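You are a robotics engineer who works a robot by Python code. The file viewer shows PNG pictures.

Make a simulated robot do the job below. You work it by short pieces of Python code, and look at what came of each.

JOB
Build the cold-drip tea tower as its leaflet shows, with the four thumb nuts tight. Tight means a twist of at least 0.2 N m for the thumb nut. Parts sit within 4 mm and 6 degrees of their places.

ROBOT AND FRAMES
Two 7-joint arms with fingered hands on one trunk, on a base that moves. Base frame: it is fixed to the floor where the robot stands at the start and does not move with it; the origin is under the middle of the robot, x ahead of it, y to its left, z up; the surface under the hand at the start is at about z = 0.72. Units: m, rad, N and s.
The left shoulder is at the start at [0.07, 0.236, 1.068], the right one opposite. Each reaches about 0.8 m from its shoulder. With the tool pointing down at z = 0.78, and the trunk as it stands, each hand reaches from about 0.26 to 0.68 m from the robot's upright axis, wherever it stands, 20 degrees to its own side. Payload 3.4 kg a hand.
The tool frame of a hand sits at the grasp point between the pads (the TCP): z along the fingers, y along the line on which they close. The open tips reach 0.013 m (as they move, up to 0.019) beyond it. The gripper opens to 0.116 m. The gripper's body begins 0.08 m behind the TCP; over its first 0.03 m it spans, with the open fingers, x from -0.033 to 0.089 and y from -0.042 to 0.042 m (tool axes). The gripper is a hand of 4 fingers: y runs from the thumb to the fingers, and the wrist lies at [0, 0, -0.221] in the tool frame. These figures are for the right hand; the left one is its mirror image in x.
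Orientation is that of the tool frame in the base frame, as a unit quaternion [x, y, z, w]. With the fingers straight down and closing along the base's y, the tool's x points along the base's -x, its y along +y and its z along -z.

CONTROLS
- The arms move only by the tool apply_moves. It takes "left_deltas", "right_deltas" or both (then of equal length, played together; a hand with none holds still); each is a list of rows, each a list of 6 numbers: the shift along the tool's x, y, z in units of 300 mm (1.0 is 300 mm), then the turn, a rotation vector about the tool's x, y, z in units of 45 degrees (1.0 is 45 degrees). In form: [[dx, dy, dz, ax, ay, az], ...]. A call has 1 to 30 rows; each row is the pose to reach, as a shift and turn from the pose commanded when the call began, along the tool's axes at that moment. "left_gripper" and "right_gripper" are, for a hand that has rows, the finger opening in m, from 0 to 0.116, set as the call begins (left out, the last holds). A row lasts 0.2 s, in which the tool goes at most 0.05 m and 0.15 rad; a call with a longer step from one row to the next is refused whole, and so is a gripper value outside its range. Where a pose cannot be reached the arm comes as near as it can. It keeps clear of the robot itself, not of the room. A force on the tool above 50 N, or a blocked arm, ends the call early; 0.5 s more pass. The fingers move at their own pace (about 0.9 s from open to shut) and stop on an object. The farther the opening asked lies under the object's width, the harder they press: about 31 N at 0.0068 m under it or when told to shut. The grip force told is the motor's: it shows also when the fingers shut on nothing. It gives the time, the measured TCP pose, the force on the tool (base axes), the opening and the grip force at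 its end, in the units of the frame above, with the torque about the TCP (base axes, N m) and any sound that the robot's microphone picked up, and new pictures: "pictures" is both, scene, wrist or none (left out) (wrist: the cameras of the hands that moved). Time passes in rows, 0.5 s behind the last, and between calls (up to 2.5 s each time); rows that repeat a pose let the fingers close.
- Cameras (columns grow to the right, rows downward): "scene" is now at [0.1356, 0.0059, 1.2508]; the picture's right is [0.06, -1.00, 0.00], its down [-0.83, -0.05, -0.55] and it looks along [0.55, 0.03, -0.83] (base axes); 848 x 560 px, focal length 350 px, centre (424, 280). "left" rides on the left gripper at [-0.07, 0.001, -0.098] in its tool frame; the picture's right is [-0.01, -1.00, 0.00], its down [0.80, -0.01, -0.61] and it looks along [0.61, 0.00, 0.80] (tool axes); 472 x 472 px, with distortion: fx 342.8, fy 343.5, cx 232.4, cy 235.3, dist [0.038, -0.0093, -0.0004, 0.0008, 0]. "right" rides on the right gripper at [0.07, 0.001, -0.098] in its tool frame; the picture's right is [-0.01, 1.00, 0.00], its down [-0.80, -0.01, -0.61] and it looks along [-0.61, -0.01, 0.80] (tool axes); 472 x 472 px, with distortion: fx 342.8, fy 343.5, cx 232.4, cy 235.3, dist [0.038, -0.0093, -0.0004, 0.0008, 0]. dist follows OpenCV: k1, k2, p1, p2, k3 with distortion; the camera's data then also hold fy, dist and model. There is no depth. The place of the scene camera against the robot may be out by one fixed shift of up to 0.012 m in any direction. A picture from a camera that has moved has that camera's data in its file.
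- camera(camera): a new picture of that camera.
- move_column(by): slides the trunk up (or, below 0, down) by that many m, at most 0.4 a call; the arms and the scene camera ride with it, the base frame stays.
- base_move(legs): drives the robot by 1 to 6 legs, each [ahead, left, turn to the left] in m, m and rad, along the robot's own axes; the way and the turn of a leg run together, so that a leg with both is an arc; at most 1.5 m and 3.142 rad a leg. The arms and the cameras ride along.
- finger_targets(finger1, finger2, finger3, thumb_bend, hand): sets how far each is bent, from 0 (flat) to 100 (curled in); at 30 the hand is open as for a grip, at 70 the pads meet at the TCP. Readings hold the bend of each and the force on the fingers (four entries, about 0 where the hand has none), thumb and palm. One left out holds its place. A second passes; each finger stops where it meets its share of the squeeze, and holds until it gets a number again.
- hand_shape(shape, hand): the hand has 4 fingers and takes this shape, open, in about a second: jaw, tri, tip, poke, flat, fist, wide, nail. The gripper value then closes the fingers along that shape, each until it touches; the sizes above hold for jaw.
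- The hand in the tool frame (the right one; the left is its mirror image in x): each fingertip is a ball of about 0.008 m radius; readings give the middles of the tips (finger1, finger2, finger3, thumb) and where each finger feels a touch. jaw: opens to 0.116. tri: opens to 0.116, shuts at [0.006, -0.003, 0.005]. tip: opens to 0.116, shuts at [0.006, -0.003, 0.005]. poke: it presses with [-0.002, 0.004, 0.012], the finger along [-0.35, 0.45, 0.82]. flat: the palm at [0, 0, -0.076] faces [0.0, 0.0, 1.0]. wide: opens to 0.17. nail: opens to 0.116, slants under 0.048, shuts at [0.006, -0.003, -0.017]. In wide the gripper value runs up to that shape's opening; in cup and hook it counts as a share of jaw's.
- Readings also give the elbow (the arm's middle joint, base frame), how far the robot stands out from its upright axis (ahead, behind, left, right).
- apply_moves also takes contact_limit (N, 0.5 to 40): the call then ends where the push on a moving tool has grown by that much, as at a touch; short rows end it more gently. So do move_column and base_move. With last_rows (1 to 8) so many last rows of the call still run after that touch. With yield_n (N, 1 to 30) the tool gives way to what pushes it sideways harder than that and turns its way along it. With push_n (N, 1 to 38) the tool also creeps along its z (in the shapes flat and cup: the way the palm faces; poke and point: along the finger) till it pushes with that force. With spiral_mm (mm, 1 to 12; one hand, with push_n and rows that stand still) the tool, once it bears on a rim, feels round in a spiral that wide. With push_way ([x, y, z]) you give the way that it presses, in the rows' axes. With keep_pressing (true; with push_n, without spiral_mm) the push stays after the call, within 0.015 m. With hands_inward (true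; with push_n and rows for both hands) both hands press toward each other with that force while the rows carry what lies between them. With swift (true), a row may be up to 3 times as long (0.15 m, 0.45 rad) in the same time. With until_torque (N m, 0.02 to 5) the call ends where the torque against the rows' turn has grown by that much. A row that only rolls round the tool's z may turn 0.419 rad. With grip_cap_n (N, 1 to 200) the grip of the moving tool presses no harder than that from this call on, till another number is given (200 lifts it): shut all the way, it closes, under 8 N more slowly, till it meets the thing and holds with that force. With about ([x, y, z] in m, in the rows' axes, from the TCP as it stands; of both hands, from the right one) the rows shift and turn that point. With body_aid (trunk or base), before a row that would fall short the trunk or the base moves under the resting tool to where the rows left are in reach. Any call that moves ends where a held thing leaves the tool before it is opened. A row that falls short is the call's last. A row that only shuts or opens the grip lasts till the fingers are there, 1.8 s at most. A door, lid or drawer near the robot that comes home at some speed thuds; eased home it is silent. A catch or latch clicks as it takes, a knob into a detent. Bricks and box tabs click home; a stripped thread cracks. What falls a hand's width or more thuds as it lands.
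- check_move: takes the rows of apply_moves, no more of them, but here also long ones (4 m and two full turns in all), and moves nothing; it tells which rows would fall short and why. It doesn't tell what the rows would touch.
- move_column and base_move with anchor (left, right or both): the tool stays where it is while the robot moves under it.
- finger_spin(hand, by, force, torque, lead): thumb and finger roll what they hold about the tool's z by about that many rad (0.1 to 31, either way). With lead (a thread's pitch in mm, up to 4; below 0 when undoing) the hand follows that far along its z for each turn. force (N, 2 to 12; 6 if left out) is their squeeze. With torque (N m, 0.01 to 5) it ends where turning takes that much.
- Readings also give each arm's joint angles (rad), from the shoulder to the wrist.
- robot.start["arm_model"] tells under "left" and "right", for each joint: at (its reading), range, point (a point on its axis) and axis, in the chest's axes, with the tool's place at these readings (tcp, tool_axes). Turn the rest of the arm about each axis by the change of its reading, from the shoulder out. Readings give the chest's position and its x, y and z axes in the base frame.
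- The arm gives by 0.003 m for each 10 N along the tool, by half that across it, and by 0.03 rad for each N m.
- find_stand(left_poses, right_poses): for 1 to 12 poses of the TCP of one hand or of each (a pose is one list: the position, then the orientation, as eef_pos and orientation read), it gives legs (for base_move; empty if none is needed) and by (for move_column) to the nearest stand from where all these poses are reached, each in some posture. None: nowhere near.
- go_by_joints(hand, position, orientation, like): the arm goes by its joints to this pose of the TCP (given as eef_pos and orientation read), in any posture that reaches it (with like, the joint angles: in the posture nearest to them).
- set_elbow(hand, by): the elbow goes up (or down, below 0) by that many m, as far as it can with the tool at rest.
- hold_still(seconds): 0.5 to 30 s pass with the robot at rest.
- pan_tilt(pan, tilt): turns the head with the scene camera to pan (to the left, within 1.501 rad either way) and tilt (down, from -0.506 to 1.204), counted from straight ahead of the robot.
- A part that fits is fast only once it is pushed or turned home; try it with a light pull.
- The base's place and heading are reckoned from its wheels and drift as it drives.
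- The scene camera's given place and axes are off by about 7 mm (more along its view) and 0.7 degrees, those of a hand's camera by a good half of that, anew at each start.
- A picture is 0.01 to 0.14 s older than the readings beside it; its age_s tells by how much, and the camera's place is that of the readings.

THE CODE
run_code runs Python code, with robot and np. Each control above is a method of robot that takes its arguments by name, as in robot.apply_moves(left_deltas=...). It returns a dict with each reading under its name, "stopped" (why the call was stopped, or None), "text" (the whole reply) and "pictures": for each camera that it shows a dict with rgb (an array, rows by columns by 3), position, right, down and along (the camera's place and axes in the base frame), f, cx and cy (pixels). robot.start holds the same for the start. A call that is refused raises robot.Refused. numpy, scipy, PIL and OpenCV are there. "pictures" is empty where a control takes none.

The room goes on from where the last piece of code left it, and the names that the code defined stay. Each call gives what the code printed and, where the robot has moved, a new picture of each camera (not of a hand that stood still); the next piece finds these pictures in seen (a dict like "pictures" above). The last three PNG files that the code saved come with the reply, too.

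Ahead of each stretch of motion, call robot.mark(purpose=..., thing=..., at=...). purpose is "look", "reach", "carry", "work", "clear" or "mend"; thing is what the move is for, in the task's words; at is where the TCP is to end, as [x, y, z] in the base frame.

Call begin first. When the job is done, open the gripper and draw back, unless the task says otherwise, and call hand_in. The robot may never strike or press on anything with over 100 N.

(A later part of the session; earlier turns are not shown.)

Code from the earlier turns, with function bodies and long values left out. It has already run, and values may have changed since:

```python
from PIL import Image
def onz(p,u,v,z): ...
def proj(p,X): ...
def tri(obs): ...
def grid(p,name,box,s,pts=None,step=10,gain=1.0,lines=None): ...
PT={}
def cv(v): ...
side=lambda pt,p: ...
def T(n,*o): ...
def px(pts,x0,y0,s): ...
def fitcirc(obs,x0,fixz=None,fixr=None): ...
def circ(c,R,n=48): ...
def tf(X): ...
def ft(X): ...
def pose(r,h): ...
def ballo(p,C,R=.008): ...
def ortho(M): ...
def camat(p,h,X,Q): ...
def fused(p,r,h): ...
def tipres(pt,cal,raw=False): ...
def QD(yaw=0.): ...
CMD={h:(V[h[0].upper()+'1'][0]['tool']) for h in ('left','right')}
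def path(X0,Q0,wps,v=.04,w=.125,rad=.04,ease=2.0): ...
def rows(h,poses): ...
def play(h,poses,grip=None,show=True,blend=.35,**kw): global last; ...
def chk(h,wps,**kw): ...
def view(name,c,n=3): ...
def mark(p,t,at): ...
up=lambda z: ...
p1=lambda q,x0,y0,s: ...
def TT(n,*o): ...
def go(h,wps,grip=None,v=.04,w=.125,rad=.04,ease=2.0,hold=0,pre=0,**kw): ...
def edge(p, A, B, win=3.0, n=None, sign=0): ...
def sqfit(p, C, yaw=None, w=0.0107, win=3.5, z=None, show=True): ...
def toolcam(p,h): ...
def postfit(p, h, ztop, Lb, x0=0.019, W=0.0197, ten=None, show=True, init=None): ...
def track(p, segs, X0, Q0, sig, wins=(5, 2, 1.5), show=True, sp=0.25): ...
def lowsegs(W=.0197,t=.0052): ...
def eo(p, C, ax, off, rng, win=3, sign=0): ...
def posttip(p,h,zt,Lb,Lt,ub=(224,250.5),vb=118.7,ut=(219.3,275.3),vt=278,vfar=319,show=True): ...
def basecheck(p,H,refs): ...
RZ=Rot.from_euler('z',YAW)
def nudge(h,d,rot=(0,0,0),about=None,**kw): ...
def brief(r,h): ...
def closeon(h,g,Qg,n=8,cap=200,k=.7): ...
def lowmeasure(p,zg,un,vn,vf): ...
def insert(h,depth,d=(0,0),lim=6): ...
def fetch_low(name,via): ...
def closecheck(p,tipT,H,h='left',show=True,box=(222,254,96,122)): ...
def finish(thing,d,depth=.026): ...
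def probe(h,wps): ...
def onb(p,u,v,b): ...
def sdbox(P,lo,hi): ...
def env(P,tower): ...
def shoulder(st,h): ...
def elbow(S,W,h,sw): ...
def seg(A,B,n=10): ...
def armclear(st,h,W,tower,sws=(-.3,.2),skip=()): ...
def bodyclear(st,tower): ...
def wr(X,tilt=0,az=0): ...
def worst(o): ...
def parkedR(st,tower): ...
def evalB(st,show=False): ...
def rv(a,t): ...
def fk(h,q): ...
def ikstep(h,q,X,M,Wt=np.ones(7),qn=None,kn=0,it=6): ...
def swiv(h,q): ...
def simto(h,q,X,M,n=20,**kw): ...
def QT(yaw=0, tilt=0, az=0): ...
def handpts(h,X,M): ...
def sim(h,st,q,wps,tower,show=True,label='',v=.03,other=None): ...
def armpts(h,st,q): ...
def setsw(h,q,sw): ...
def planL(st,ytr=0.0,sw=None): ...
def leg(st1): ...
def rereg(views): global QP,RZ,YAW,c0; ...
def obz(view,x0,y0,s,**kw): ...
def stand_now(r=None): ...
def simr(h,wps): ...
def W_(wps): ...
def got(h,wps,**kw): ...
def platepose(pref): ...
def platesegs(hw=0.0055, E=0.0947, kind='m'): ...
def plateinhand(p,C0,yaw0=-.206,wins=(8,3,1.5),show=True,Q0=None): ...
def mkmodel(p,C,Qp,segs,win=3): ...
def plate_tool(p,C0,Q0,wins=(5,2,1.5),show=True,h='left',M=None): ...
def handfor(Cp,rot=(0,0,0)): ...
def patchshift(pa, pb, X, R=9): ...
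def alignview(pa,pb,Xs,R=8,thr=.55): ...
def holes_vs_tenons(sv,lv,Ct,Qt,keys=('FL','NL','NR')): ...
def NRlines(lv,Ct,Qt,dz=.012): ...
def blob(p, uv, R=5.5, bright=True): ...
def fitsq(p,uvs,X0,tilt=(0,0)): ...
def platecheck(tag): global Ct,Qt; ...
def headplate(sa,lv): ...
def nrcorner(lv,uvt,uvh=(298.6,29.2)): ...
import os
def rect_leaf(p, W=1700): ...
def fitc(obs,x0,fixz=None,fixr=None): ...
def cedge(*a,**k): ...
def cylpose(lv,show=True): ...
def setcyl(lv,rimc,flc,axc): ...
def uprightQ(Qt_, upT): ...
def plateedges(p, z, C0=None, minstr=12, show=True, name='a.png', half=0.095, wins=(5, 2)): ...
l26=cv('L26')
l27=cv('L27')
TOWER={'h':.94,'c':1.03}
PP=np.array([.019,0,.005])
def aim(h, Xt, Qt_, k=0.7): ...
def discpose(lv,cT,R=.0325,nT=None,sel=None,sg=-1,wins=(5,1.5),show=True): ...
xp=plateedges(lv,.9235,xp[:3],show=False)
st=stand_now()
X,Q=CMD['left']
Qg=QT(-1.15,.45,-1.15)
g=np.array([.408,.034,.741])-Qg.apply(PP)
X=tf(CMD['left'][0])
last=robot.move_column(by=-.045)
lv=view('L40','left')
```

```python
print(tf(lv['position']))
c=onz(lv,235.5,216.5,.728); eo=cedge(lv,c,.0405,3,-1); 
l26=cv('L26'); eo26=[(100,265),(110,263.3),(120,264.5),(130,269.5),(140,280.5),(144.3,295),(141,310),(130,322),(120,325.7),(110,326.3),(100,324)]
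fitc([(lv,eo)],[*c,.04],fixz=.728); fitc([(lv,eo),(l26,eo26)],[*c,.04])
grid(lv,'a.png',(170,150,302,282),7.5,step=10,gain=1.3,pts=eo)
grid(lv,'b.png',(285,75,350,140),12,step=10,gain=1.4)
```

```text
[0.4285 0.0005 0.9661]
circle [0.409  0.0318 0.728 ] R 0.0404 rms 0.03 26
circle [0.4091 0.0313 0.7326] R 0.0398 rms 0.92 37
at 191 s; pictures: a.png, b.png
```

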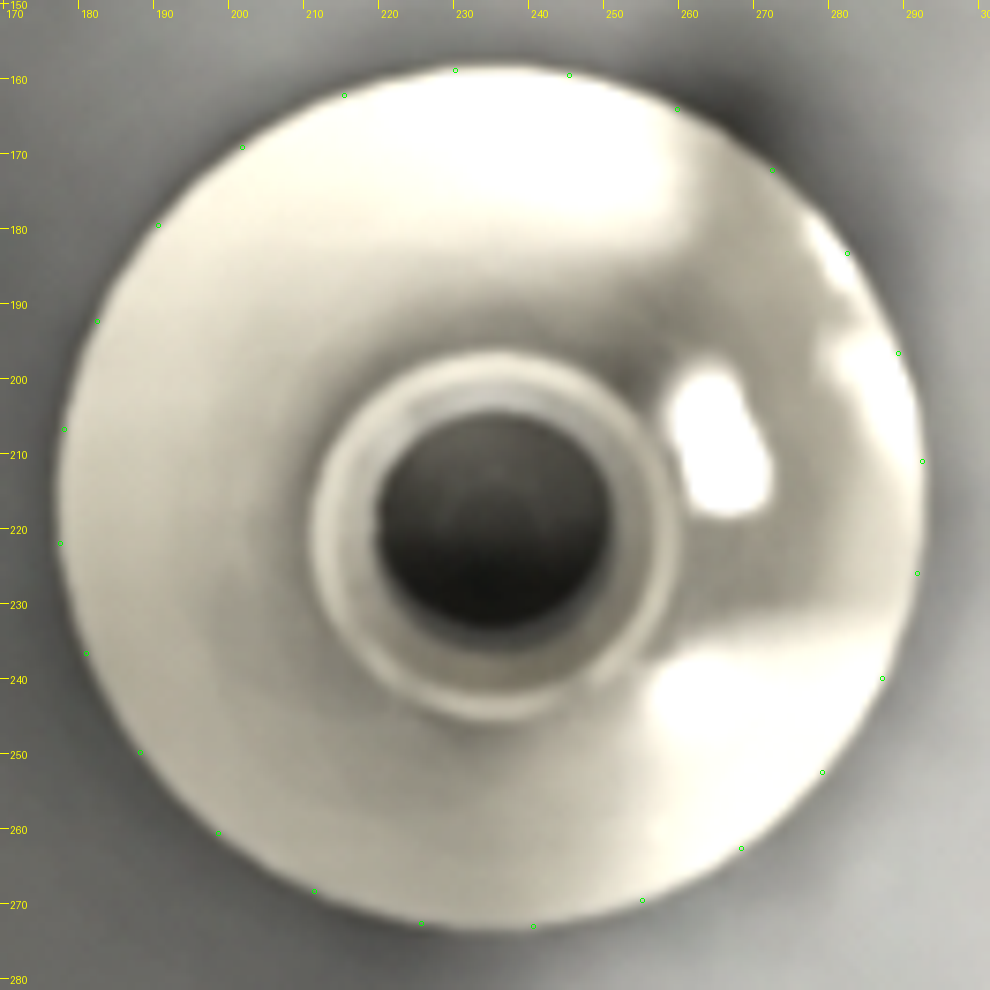

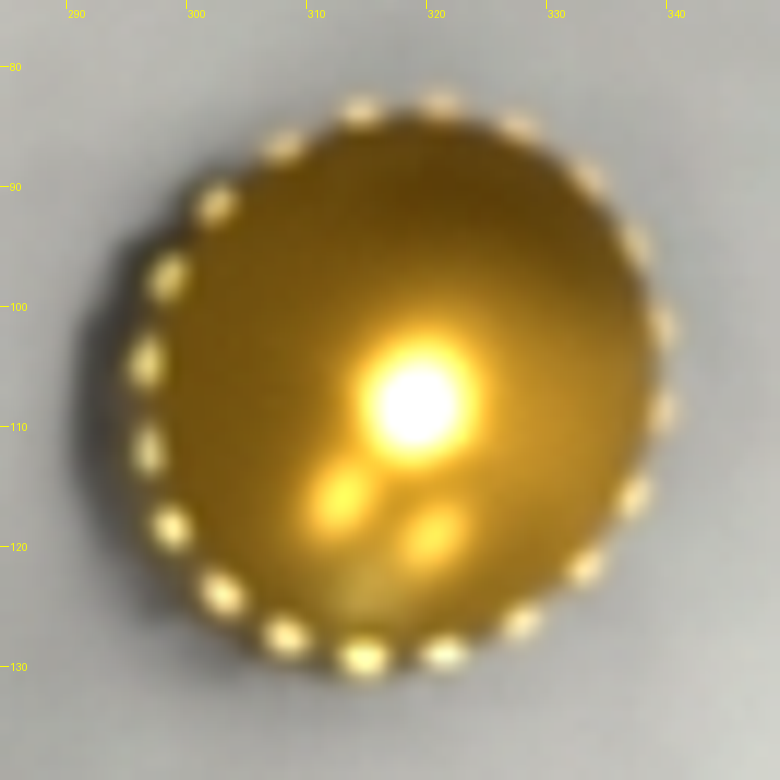

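```python
Xn,e=tri([(l26,165.6,250.8),(l27,131.5,327.7),(lv,318,106.3)]); print('nut',tf(Xn),e)
Xn,e=tri([(l27,131.5,327.7),(lv,318,106.3)]); print('nut',tf(Xn),e)
for z in(.733,.736,.739): print(z,tf(onz(lv,318,106.3,z)),tf(onz(l27,131.5,327.7,z)),tf(onz(l26,165.6,250.8,z)))
ch=onz(lv,235.3,221,.746); eh=cedge(lv,ch,.016,2,-1); xh=fitc([(lv,eh)],[*ch,.016],fixz=.746)
eh26=[(106,286),(114,288.5),(120,295),(121,300),(118,308),(108,312),(100,309),(98,290)]
fitc([(lv,eh),(l26,eh26)],[*ch,.016])
```

```text
nut [ 0.3907 -0.0556  0.7356] [0.0009, 0.0002, 0.0011]
nut [ 0.3911 -0.0558  0.7356] [0.0006, 0.0006]
0.733 [ 0.3913 -0.0565  0.733 ] [ 0.3904 -0.0543  0.733 ] [ 0.3899 -0.0544  0.733 ]
0.736 [ 0.3918 -0.0558  0.736 ] [ 0.3906 -0.0559  0.736 ] [ 0.3899 -0.0553  0.736 ]
0.739 [ 0.3923 -0.0551  0.739 ] [ 0.3907 -0.0575  0.739 ] [ 0.3898 -0.0561  0.739 ]
circle [0.4093 0.0313 0.746 ] R 0.0160 rms 0.09 26
circle [0.4093 0.031  0.7481] R 0.0159 rms 0.64 34
at 191 s; pictures: none, as the robot has not moved
```

```python
PT['n4']=ft([.3912,-.0557,.7356])
HB=np.array([.4092,.0313,.7440]); g=HB-Qg.apply(PP)
r=go('left',[aim('left',g+up(.03),Qg),aim('left',g,Qg)],grip=.048,v=.018,ease=2,contact_limit=None) if False else go('left',[aim('left',g+up(.03),Qg),aim('left',g,Qg)],grip=.048,v=.018,ease=2.5)
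lv=view('L41','left'); X,Q=lv['tool']; print('pinch',tf(X+Q.apply(PP)))
ch=ft([.4092,.0313,.747]); eh2=cedge(lv,ch,.016,4,-1); xh=fitc([(lv,eh2)],[*ch,.016],fixr=.016)
fitc([(lv,eh2),(cv('L40'),eh)],[*ch,.016])
eo2=cedge(lv,ft([.4091,.0315,.732]),.0398,4,-1); fitc([(lv,eo2),(cv('L40'),eo)],[*ch,.04])
grid(lv,'a.png',(120,130,360,370),4,step=10,gain=1.3,pts=eh2+eo2+[tuple(proj(lv,X+Q.apply(PP))[0])])
```

```text
left t 193.5 tab [0.4137 0.017  0.7565] lean [ 0.174 -0.392] yaw -1.150 F [-0.5, 0.7, 0.3] T [0.03, -0.04, 0.01] gap 0.0475 ff [0.0, 0.0, 0.0, 0.0, 0.0, 0.0]
   q [0.904, 0.728, -1.33, 0.864, 1.599, -0.695, 0.986] elbow(tab) [0.157 0.264 1.105] chest [0.1199, 0.1167, 1.2373]
pinch [0.408  0.031  0.7435]
circle [0.4091 0.0309 0.7466] R 0.0160 rms 0.12 26
circle [0.4092 0.0311 0.7464] R 0.0160 rms 0.18 50
circle [0.4091 0.0314 0.7308] R 0.0399 rms 0.17 48
at 194 s; pictures: scene, left, a.png
```

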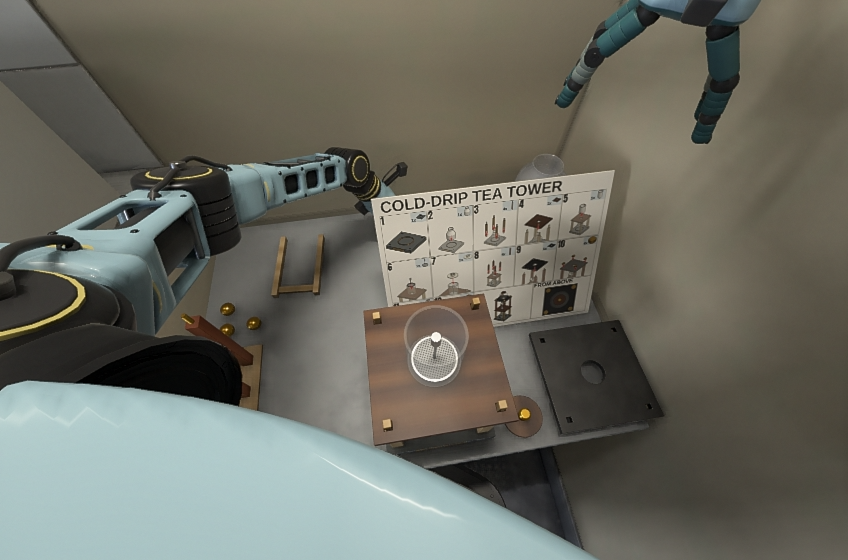

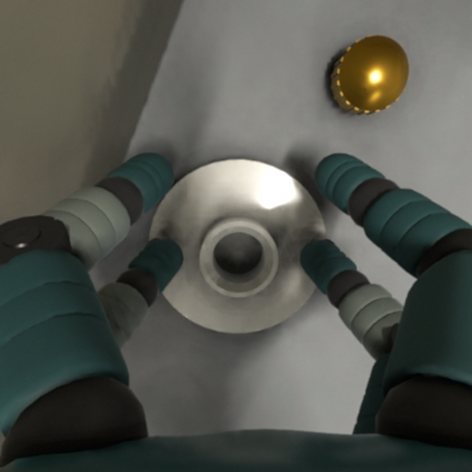

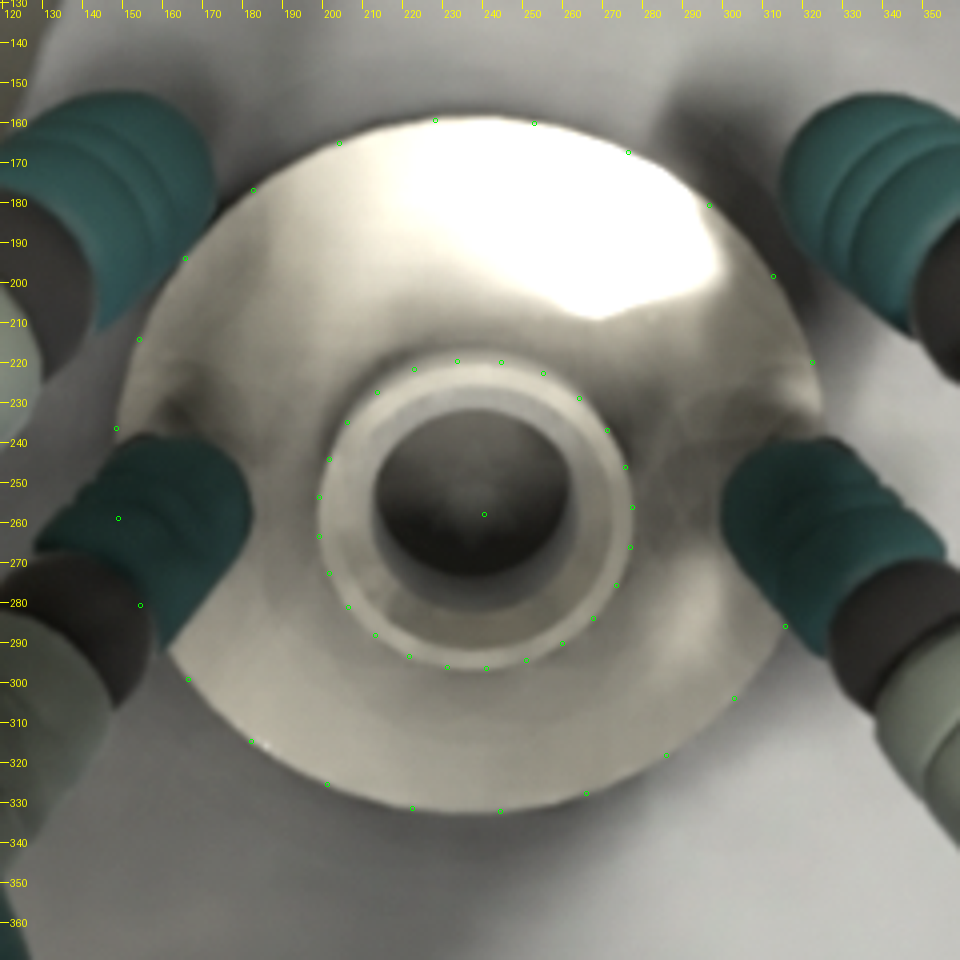

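```python
HB=np.array([.4091,.0311,.7415]); g=HB-Qg.apply(PP)
r=closeon('left',ft(g),RZ*Qg,n=8,cap=10)
print(r['left_grip_force'],r['left_fingertips'])
lv=view('L42','left'); X,Q=lv['tool']; print('pinch',tf(X+Q.apply(PP)))
dT=Q.inv().apply(ft([.4091,.0314,.7308])-X); c=discpose(lv,dT,R=.0399); dT=Q.inv().apply(c-X); nT=Q.inv().apply([0,0,1])
```

```text
left t 195.7 tab [0.4154 0.0171 0.756 ] lean [ 0.18  -0.401] yaw -1.150 F [0.2, -0.7, -0.6] T [-0.02, 0.0, 0.01] gap 0.0049 ff [0.1, 1.9, 1.9, 0.0, 0.1, 0.0]
   q [0.897, 0.726, -1.321, 0.855, 1.609, -0.684, 0.967] elbow(tab) [0.157 0.264 1.102] chest [0.1199, 0.1167, 1.2373]
   | left_touch: [-, [0.0186, 0.0146, 0.0045], [0.0174, -0.0149, 0.0053], -]
10.3 [[-0.0184, 0.0087, 0.0045], [0.0198, 0.0203, 0.0041], [0.0194, -0.0223, 0.0047], [-0.0192, -0.0052, 0.0044]]
pinch [0.4096 0.0302 0.7429]
disc tool [ 0.0239 -0.0001  0.0138] tab [0.4092 0.0306 0.7328] med 0.12 in 18 27
at 196 s; pictures: scene, left
```

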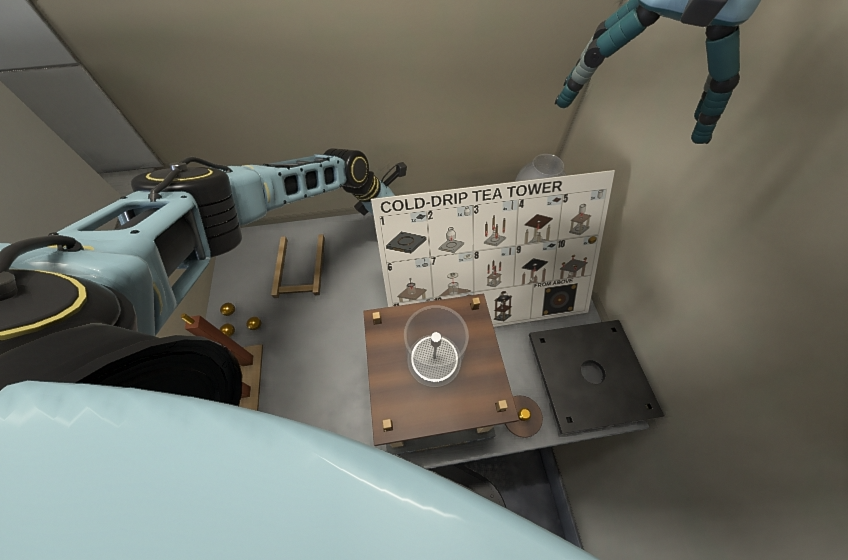

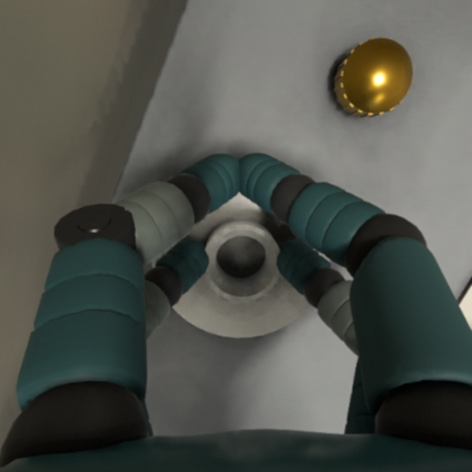

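```python
r=play('left',[CMD['left']]*5,grip=0.0,grip_cap_n=25,blend=0)
print(r['left_grip_force'],r['left_fingertips'])
lv=view('L42','left'); X,Q=lv['tool']; c=discpose(lv,dT,R=.0399)
```

```text
left t 197.0 tab [0.4154 0.017  0.7558] lean [ 0.18  -0.401] yaw -1.150 F [-0.5, 0.4, -0.3] T [0.02, 0.03, 0.02] gap 0.005 ff [0.0, 22.3, 22.1, 0.1, 0.1, 0.0]
   q [0.895, 0.726, -1.321, 0.855, 1.609, -0.684, 0.967] elbow(tab) [0.157 0.264 1.102] chest [0.1201, 0.1167, 1.2373]
   | left_touch: [-, [0.0194, 0.0155, 0.0033], [0.0171, -0.015, 0.0043], -]
25.5 [[-0.0192, 0.0068, 0.0043], [0.0193, 0.0197, 0.0045], [0.0191, -0.0201, 0.004], [-0.019, -0.0015, 0.003]]
disc tool [0.0239 0.0003 0.0138] tab [0.4096 0.0308 0.7327] med 0.13 in 17 28
at 197 s; pictures: scene
```

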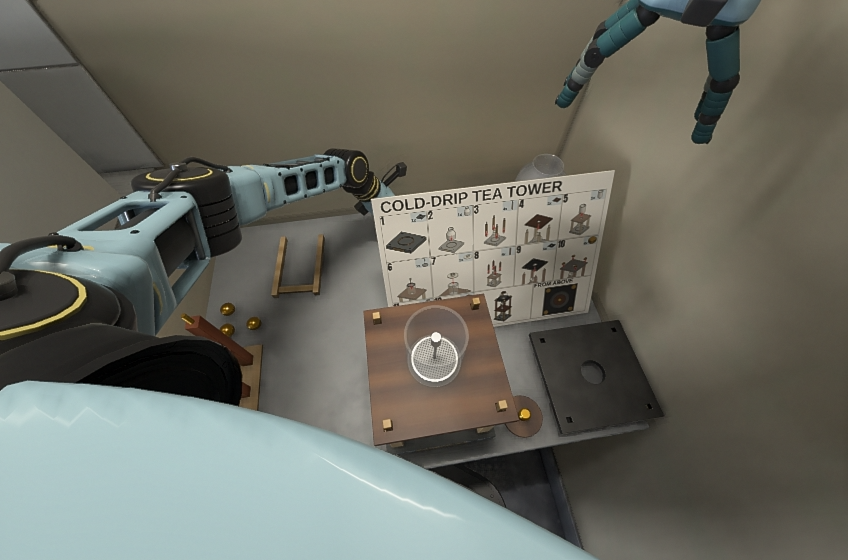

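```python
dT=Q.inv().apply(c-X)
Qp=QT(-3.0,.45,-3.0); p=np.array([-.002,.002,1.052])-Qp.apply(dT)
mark('carry','white disc',ft(p+up(-.02)))
X=tf(CMD['left'][0])
wps=[(X+up(.07),Qg),([.37,.10,.95],QT(-1.4,.45,-1.4)),([.28,.11,1.07],QT(-1.9,.45,-1.9)),([.13,.04,1.11],QT(-2.6,.45,-2.6)),(p+up(.025),Qp),(p,Qp)]
simr('left',wps)
r=got('left',wps,v=.035,w=.12,rad=.05,ease=2.5)
lv=view('L43','left'); sv=view('S43','scene')
grid(sv,'b.png',(380,260,500,400),7,step=10,gain=1.4)
```

```text
sim err 0.000 jl 0.14 sw -0.21 E [0.18 0.29 1.2 ] q [ 1.3   0.9  -1.17  2.38  1.96 -1.55  0.66] {'wallF': 0.032, 'micro': 0.043}
left t 202.3 tab [-0.0179  0.002   1.0732] lean [-0.432 -0.061] yaw -3.001 F [-0.3, -0.1, -1.6] T [-0.01, 0.03, 0.01] gap 0.005 ff [0.0, 22.1, 22.1, 0.0, 0.0, 0.0]
   q [1.306, 0.909, -1.176, 2.377, 1.953, -1.545, 0.653] elbow(tab) [0.183 0.289 1.198] chest [0.1204, 0.1178, 1.2398]
   | left_touch: [-, [0.019, 0.0153, 0.0037], [0.0179, -0.0151, 0.0035], -]
at 202 s; pictures: scene, left, b.png
```

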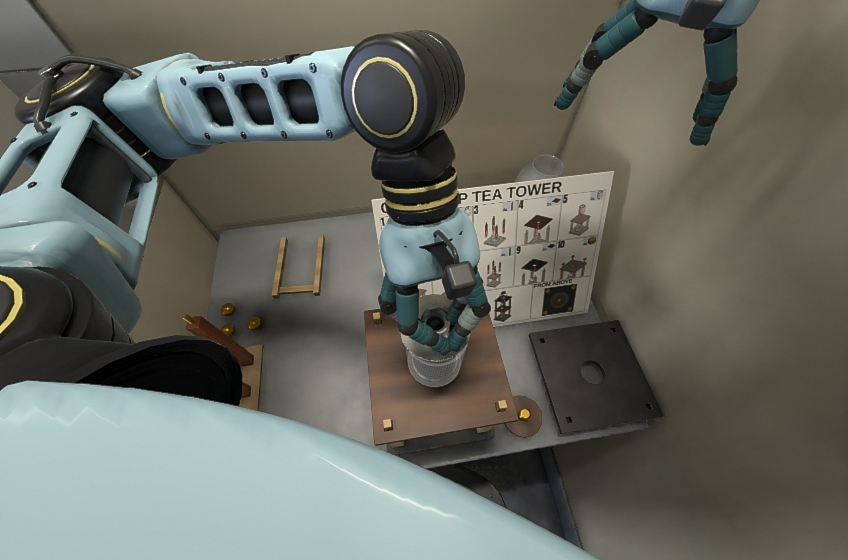

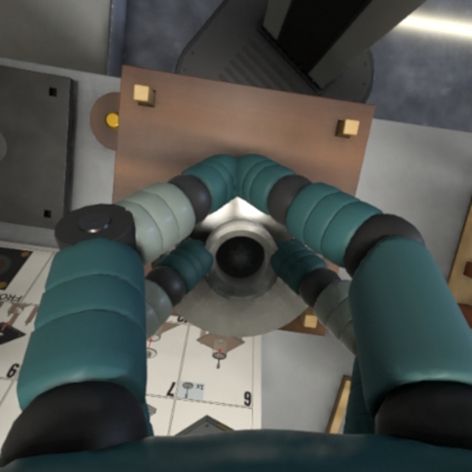

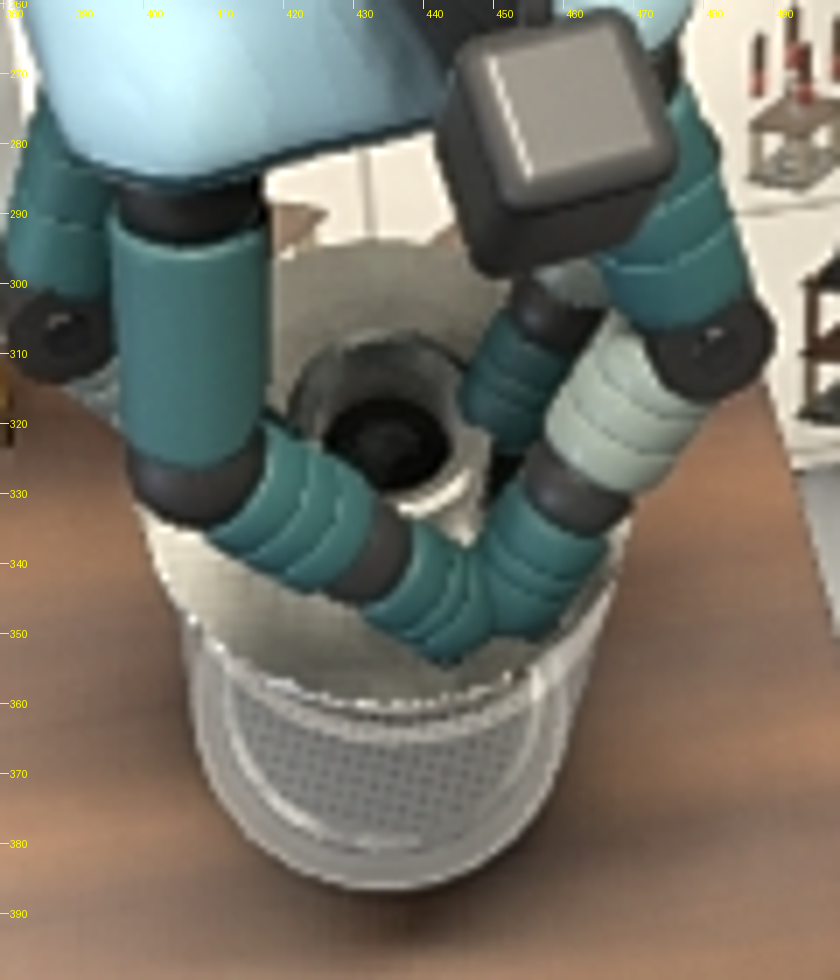

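```python
xp=plateedges(lv,.9235,xp[:3],show=False)
X,Q=lv['tool']
c=discpose(lv,dT,R=.0399,nT=nT,sg=0,wins=(3,1.5))
hT=dT+nT*.0157; ch=discpose(lv,hT,R=.016,nT=nT,sg=0,wins=(2,1.5))
print('prior',tf(X+Q.apply(dT)),tf(X+Q.apply(hT)),RZ.inv().apply(Q.apply(nT)))
l42=cv('L42')
M=Image.new('RGB',(1500,750))
for i,p in enumerate((l42,lv)):
    grid(p,'t.png',(165,195,315,345),5,step=10,gain=1.7); M.paste(Image.open('t.png'),(i*750,0))
M.save('a.png'); os.remove('t.png')
```

```text
plate [-0.003   0.0013  0.0054  0.0001] good per side [4, 5, 14, 6] of 34
disc tool [ 0.0227 -0.0003  0.0134] tab [-0.0035  0.0045  1.0517] med 0.31 in 17 36
disc tool [0.0171 0.0002 0.0001] tab [-0.0027  0.0041  1.0661] med 0.18 in 27 36
prior [-0.0025  0.0041  1.0508] [-0.0025  0.0041  1.0665] [-0.0034 -0.0006  1.    ]
at 202 s; pictures: a.png
```

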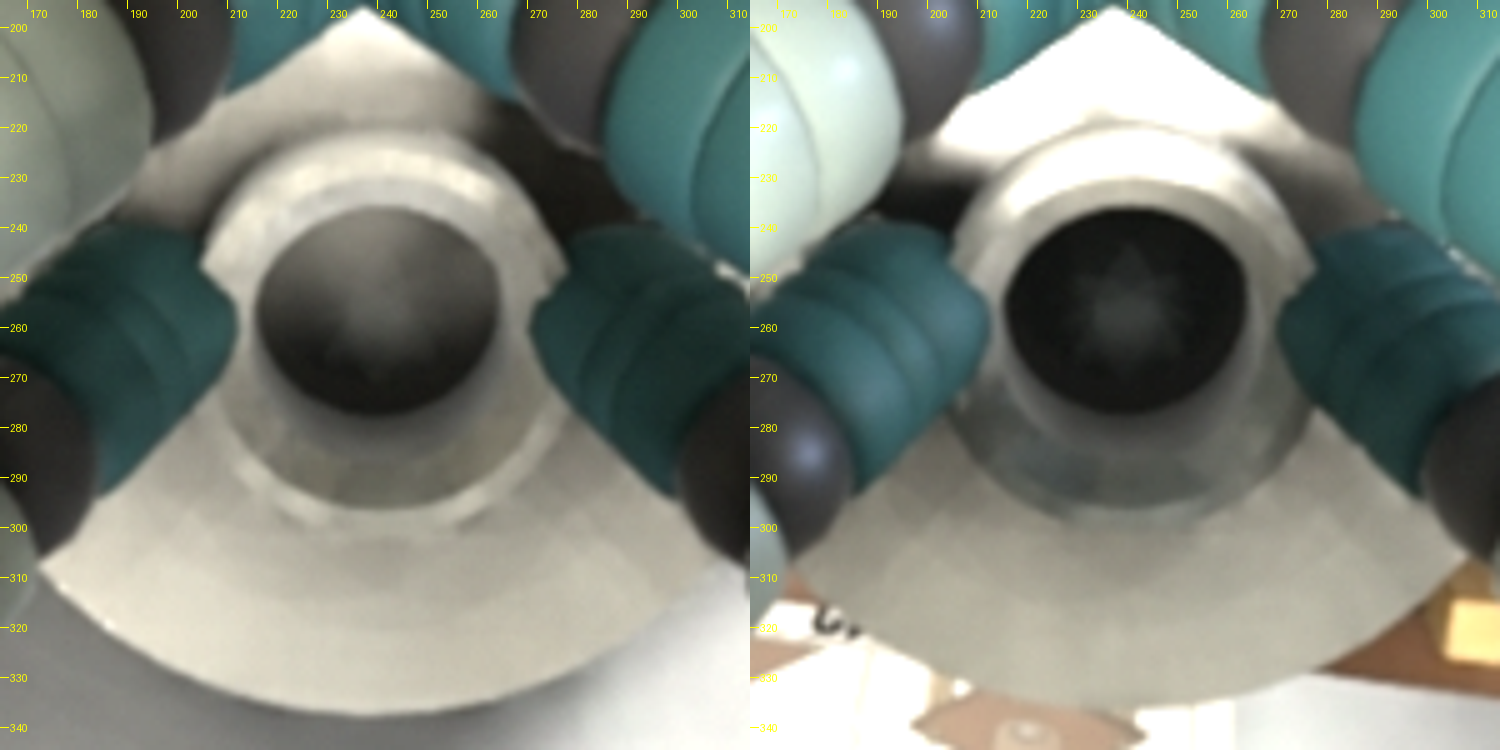

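```python
X,Q=CMD['left']; s=RZ.apply([0,-.0015,0])
r=go('left',[(X+s+up(-.004),Q),(X+s+up(-.010),Q)],v=.004,ease=0,blend=0,contact_limit=2.5)
lv=view('L44','left'); sv=view('S44','scene'); xp=plateedges(lv,.9235,xp[:3],show=False); X,Q=lv['tool']; print('disc',tf(X+Q.apply(dT)))
grid(sv,'b.png',(380,280,490,400),8,step=10,gain=1.4)
```

```text
left t 204.1 tab [-0.0171  0.0006  1.063 ] lean [-0.432 -0.062] yaw -2.999 F [-0.2, -0.3, -1.2] T [0.0, 0.03, 0.04] gap 0.005 ff [0.0, 22.1, 22.1, 0.0, 0.0, 0.1]
   q [1.285, 0.909, -1.194, 2.377, 1.922, -1.531, 0.644] elbow(tab) [0.184 0.291 1.195] chest [0.1202, 0.1174, 1.2398]
   | left_touch: [-, [0.0189, 0.0148, 0.0042], [0.0181, -0.0152, 0.0036], -]
plate [-0.0025  0.0016  0.0053 -0.0001] good per side [6, 5, 14, 6] of 36
disc [-0.0021  0.0026  1.0407]
at 204 s; pictures: scene, left, b.png
```

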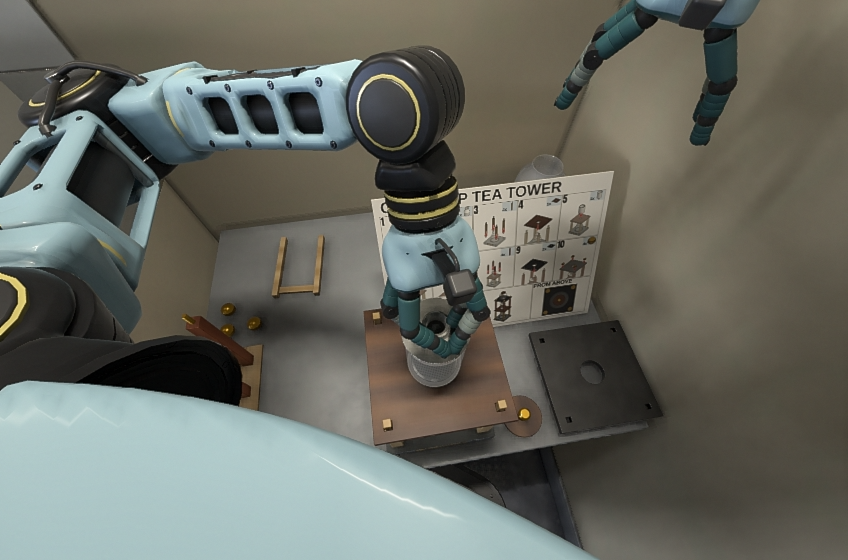

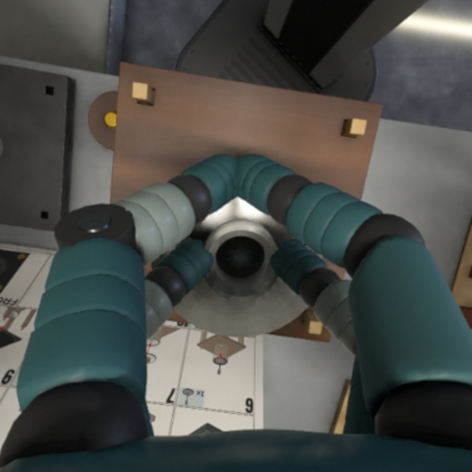

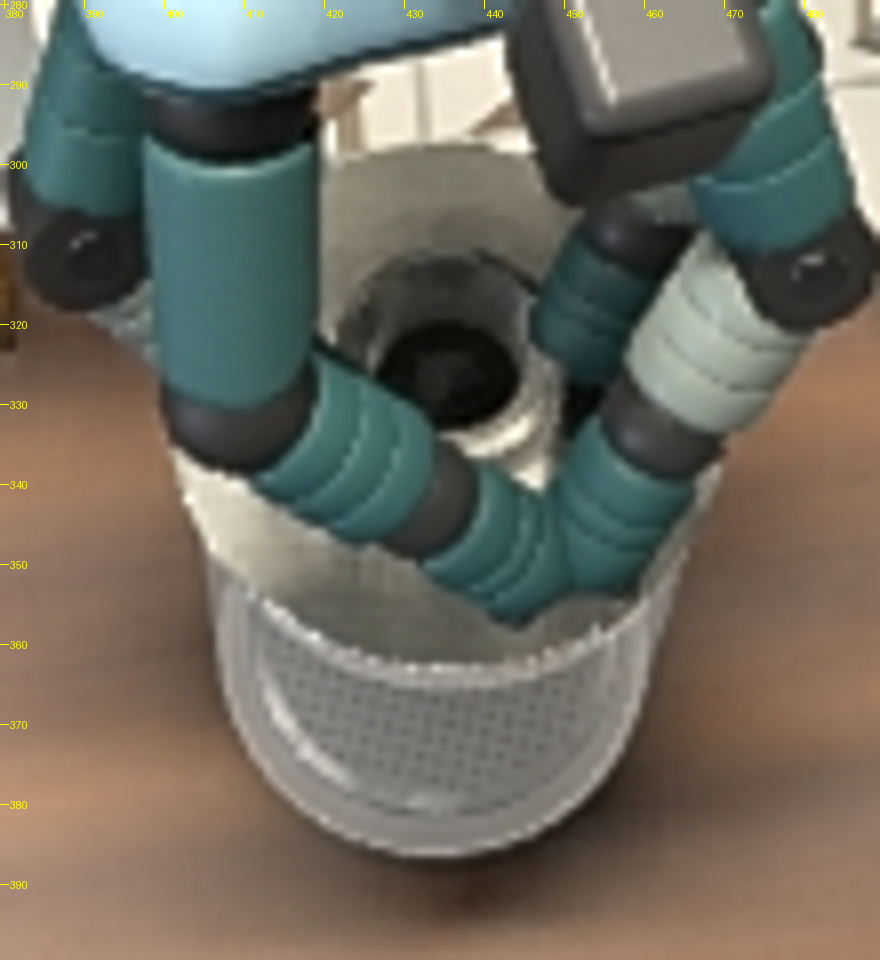

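```python
X,Q=CMD['left']
ps=[(X+up(-z),Q) for z in np.arange(.001,.0161,.001)]
r=play('left',ps,blend=0,contact_limit=3)
lv=view('L45','left'); sv=view('S45','scene'); xp=plateedges(lv,.9235,xp[:3],show=False); X,Q=lv['tool']; print('disc',tf(X+Q.apply(dT)))
grid(sv,'b.png',(380,280,490,400),8,step=10,gain=1.4)
```

```text
left t 207.5 tab [-0.019  -0.0005  1.0525] lean [-0.432 -0.062] yaw -2.999 F [-0.8, 0.1, 3.3] T [0.0, 0.01, 0.0] gap 0.005 ff [0.0, 22.9, 22.3, 0.1, 0.0, 0.1]
   q [1.262, 0.909, -1.215, 2.379, 1.883, -1.517, 0.634] elbow(tab) [0.185 0.292 1.191] chest [0.1199, 0.1175, 1.2398]
   | left_touch: [-, [0.0194, 0.0153, 0.0042], [0.0184, -0.0148, 0.0047], -]
   | stopped in row 15 (left hand): the force on the tool changed by as much as was asked; the commanded pose now lies on the row's line, as far along as the tool got
plate [-0.0031  0.0016  0.0056  0.0002] good per side [10, 6, 14, 3] of 40
disc [-0.0034  0.0014  1.0302]
at 208 s; pictures: scene, left, b.png
```

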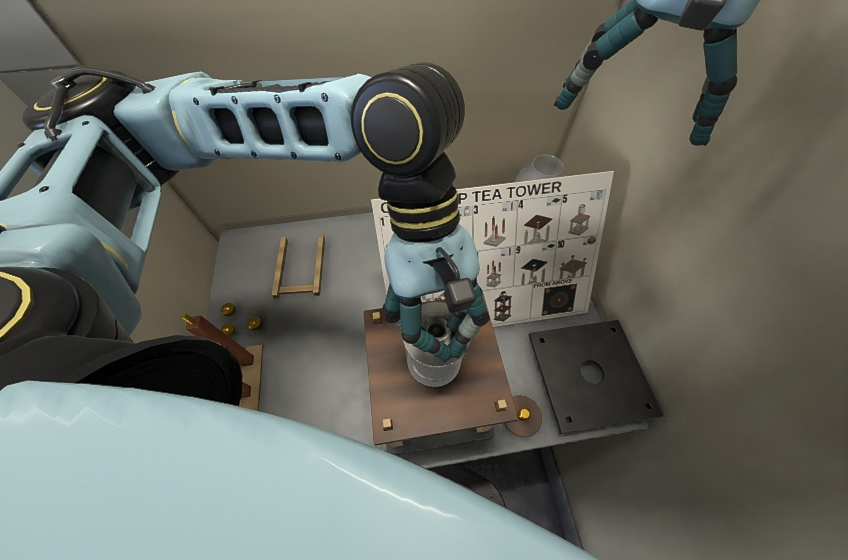

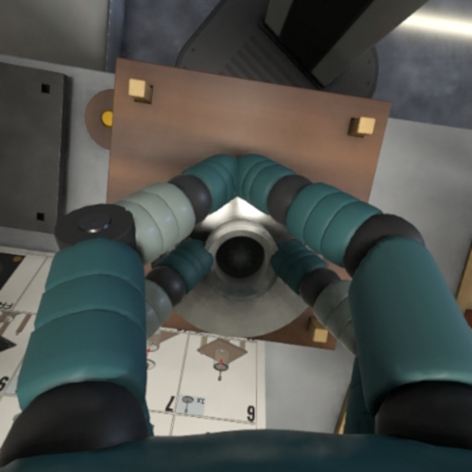

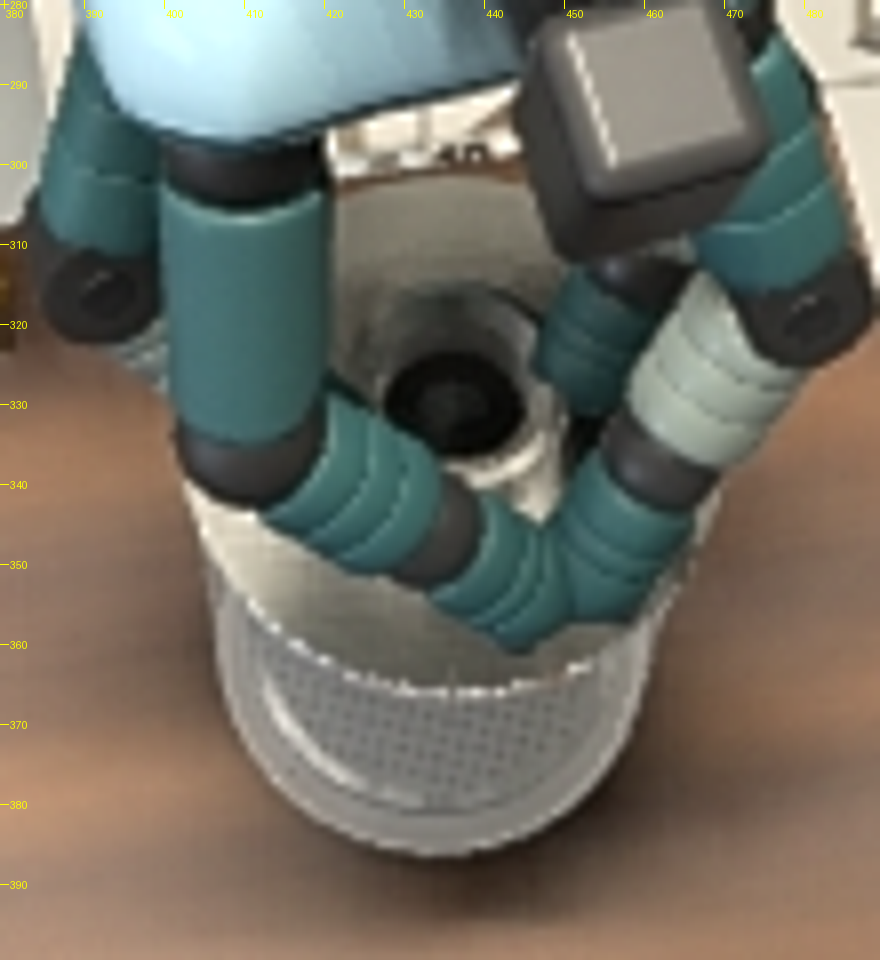

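```python
X,Q=CMD['left']
mark('clear','white disc',X+up(.05))
r=play('left',[(X+up(.0008),Q)]*3,grip=.052,blend=0)
lv=view('L46','left'); c=discpose(lv,dT,R=.0399,sg=0,wins=(3,1.5)); xp=plateedges(lv,.9235,xp[:3],show=False)
TOWER={'h':.94,'c':1.047}
Qg=QT(-1.3,.8,-1.3); N4=np.array([.3912,-.0557,.7320]); g=N4-Qg.apply(PP); Xt=tf(X)
wps=[(Xt+up(.04)+[.01,0,0],RZ.inv()*Q),([.13,.04,1.09],QT(-2.65,.5,-2.65)),([.27,.10,1.04],QT(-1.95,.62,-1.95)),([.38,.06,.90],QT(-1.4,.78,-1.4)),(g+up(.06)+[0,.015,0],Qg)]
simr('left',wps+[(g,Qg)])
```

```text
left t 209.1 tab [-0.0169 -0.0005  1.0519] lean [-0.432 -0.062] yaw -2.999 F [-0.9, 0.0, -0.6] T [-0.01, 0.01, 0.02] gap 0.0522 ff [0.0, 0.1, 0.0, 0.0, 0.0, 0.0]
   q [1.262, 0.911, -1.213, 2.379, 1.885, -1.518, 0.634] elbow(tab) [0.185 0.292 1.191] chest [0.1201, 0.1175, 1.2398]
disc tool [0.0253 0.0001 0.0148] tab [-0.0016  0.0016  1.0283] med 0.05 in 35 36
plate [-0.0024  0.001   0.0045 -0.0002] good per side [11, 6, 14, 4] of 42
sim err 0.000 jl 0.16 sw -0.15 E [0.14 0.23 1.07] q [ 0.78  0.55 -1.2   0.66  2.19 -0.52  0.21] {'wallF': 0.055, 'micro': 0.037, 'leaflet': 0.031}
at 209 s; pictures: scene, left
```

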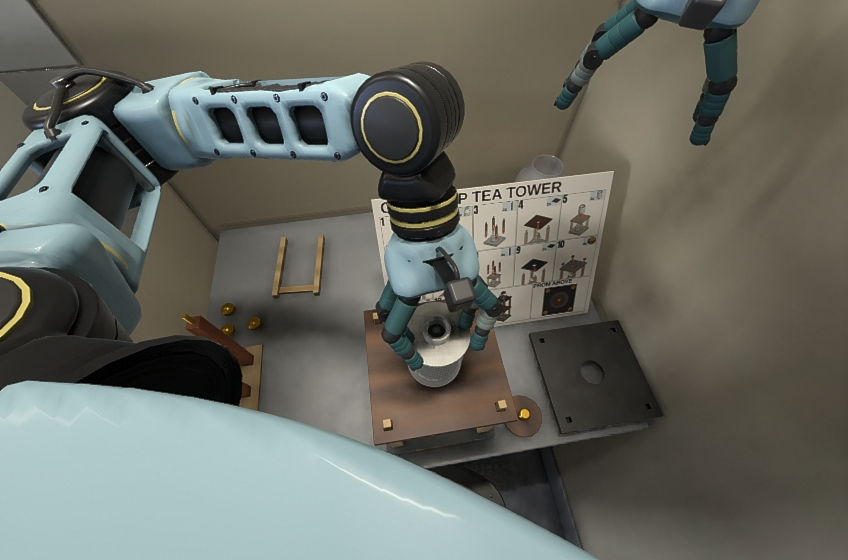

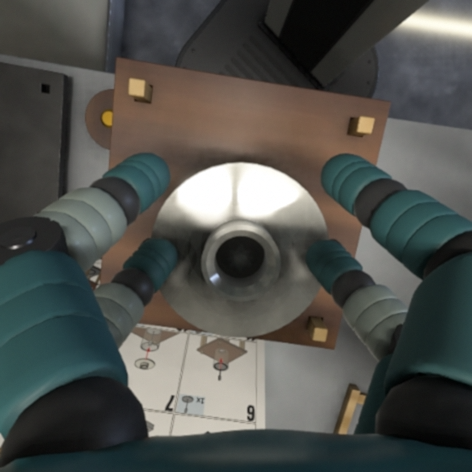

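```python
wps=[(Xt+up(.04)+[.01,0,0],RZ.inv()*Q),([.13,.04,1.09],QT(-2.65,.5,-2.65)),([.29,.11,1.06],QT(-1.95,.62,-1.95)),([.395,.07,.92],QT(-1.4,.78,-1.4)),(g+up(.055)+[0,.012,0],Qg)]
simr('left',wps+[(g,Qg)])
mark('reach','fourth thumb nut',ft(g))
r=got('left',wps,grip=.048,v=.036,w=.125,rad=.05,ease=2.5)
lv=view('L47','left'); sv=view('S47','scene')
grid(lv,'a.png',(180,150,300,300),7,step=10,gain=1.4,pts=proj(lv,circ(PT['n4'],.014,20)))
```

```text
sim err 0.000 jl 0.16 sw -0.16 E [0.14 0.23 1.07] q [ 0.78  0.55 -1.19  0.66  2.18 -0.52  0.21] {'wallF': 0.049, 'micro': 0.04, 'leaflet': 0.031}
left t 214.8 tab [ 0.396  -0.052   0.8055] lean [ 0.192 -0.689] yaw -1.307 F [-0.1, -1.1, 0.3] T [0.02, -0.01, -0.02] gap 0.0471 ff [0.0, 0.0, 0.0, 0.1, 0.1, 0.0]
   q [0.869, 0.796, -1.326, 1.035, 2.04, -0.463, 0.538] elbow(tab) [0.152 0.284 1.11 ] chest [0.1192, 0.1179, 1.2398]
at 215 s; pictures: scene, left, a.png
```

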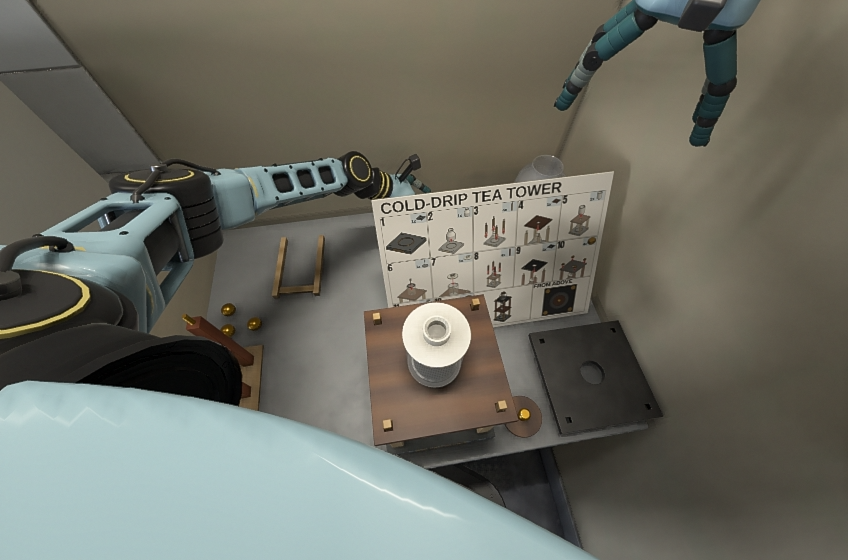

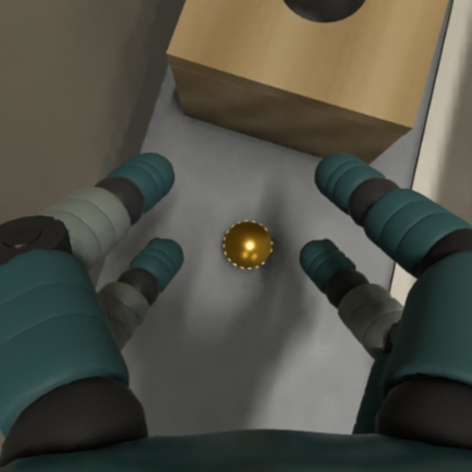

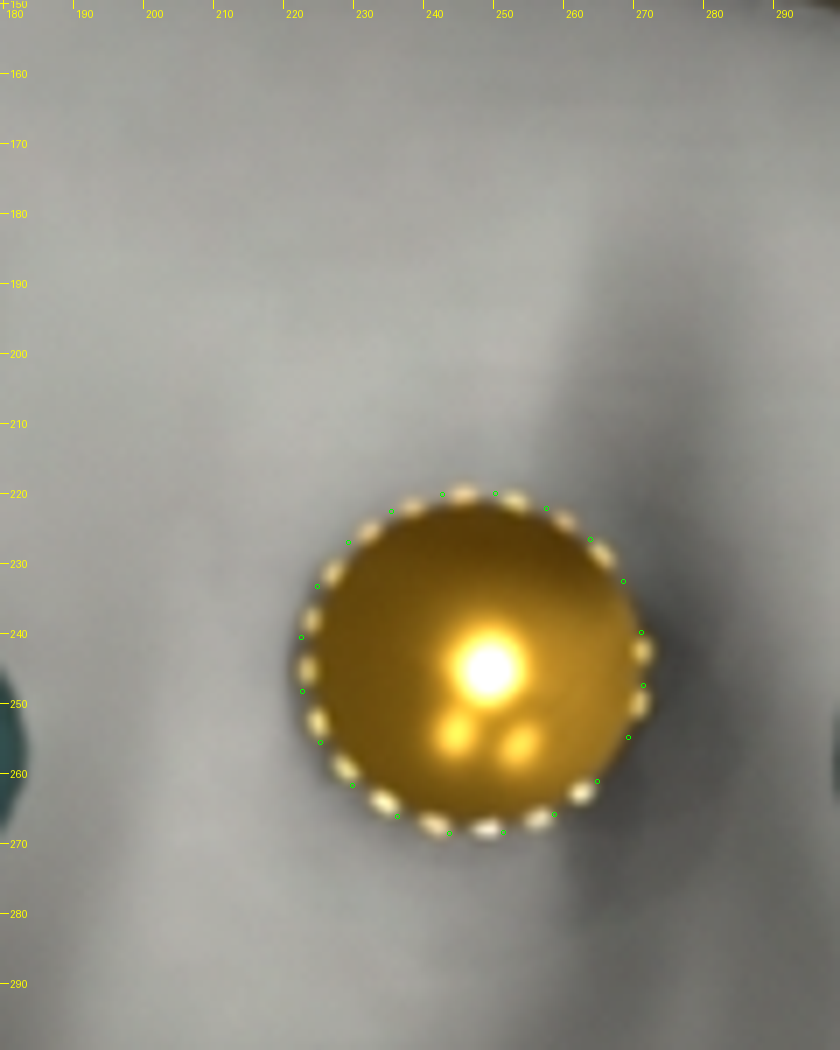

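```python
n=onz(lv,247.4,244.2,.7356); print(tf(n))
N4=np.array([*tf(n)[:2],.7325]); g=N4-Qg.apply(PP)
r=go('left',[aim('left',g+up(.02),Qg),aim('left',g,Qg)],grip=.042,v=.016,ease=2.5)
lv=view('L48','left'); X,Q=lv['tool']; print('pinch',tf(X+Q.apply(PP)))
grid(lv,'a.png',(160,190,320,320),6,step=10,gain=1.4,pts=np.vstack([proj(lv,circ(n,.0138,20)),proj(lv,X+Q.apply(PP))]))
l41=cv('L41'); nn=ft([.3915,-.0560,0])
grid(l41,'b.png',(320,25,420,125),9,step=10,gain=1.6,pts=np.vstack([proj(l41,circ(nn+up(z),.0138,20)) for z in(.722,.7356)]))
```

```text
[ 0.3909 -0.0556  0.7356]
left t 216.6 tab [ 0.3928 -0.0667  0.751 ] lean [ 0.19  -0.692] yaw -1.296 F [0.6, 0.6, 0.2] T [0.06, -0.06, 0.02] gap 0.041 ff [0.1, 0.0, 0.1, 0.0, 0.0, 0.0]
   q [0.777, 0.557, -1.164, 0.677, 2.133, -0.529, 0.239] elbow(tab) [0.134 0.232 1.071] chest [0.1191, 0.1176, 1.2398]
pinch [ 0.3896 -0.0573  0.7335]
at 217 s; pictures: scene, left, a.png, b.png
```

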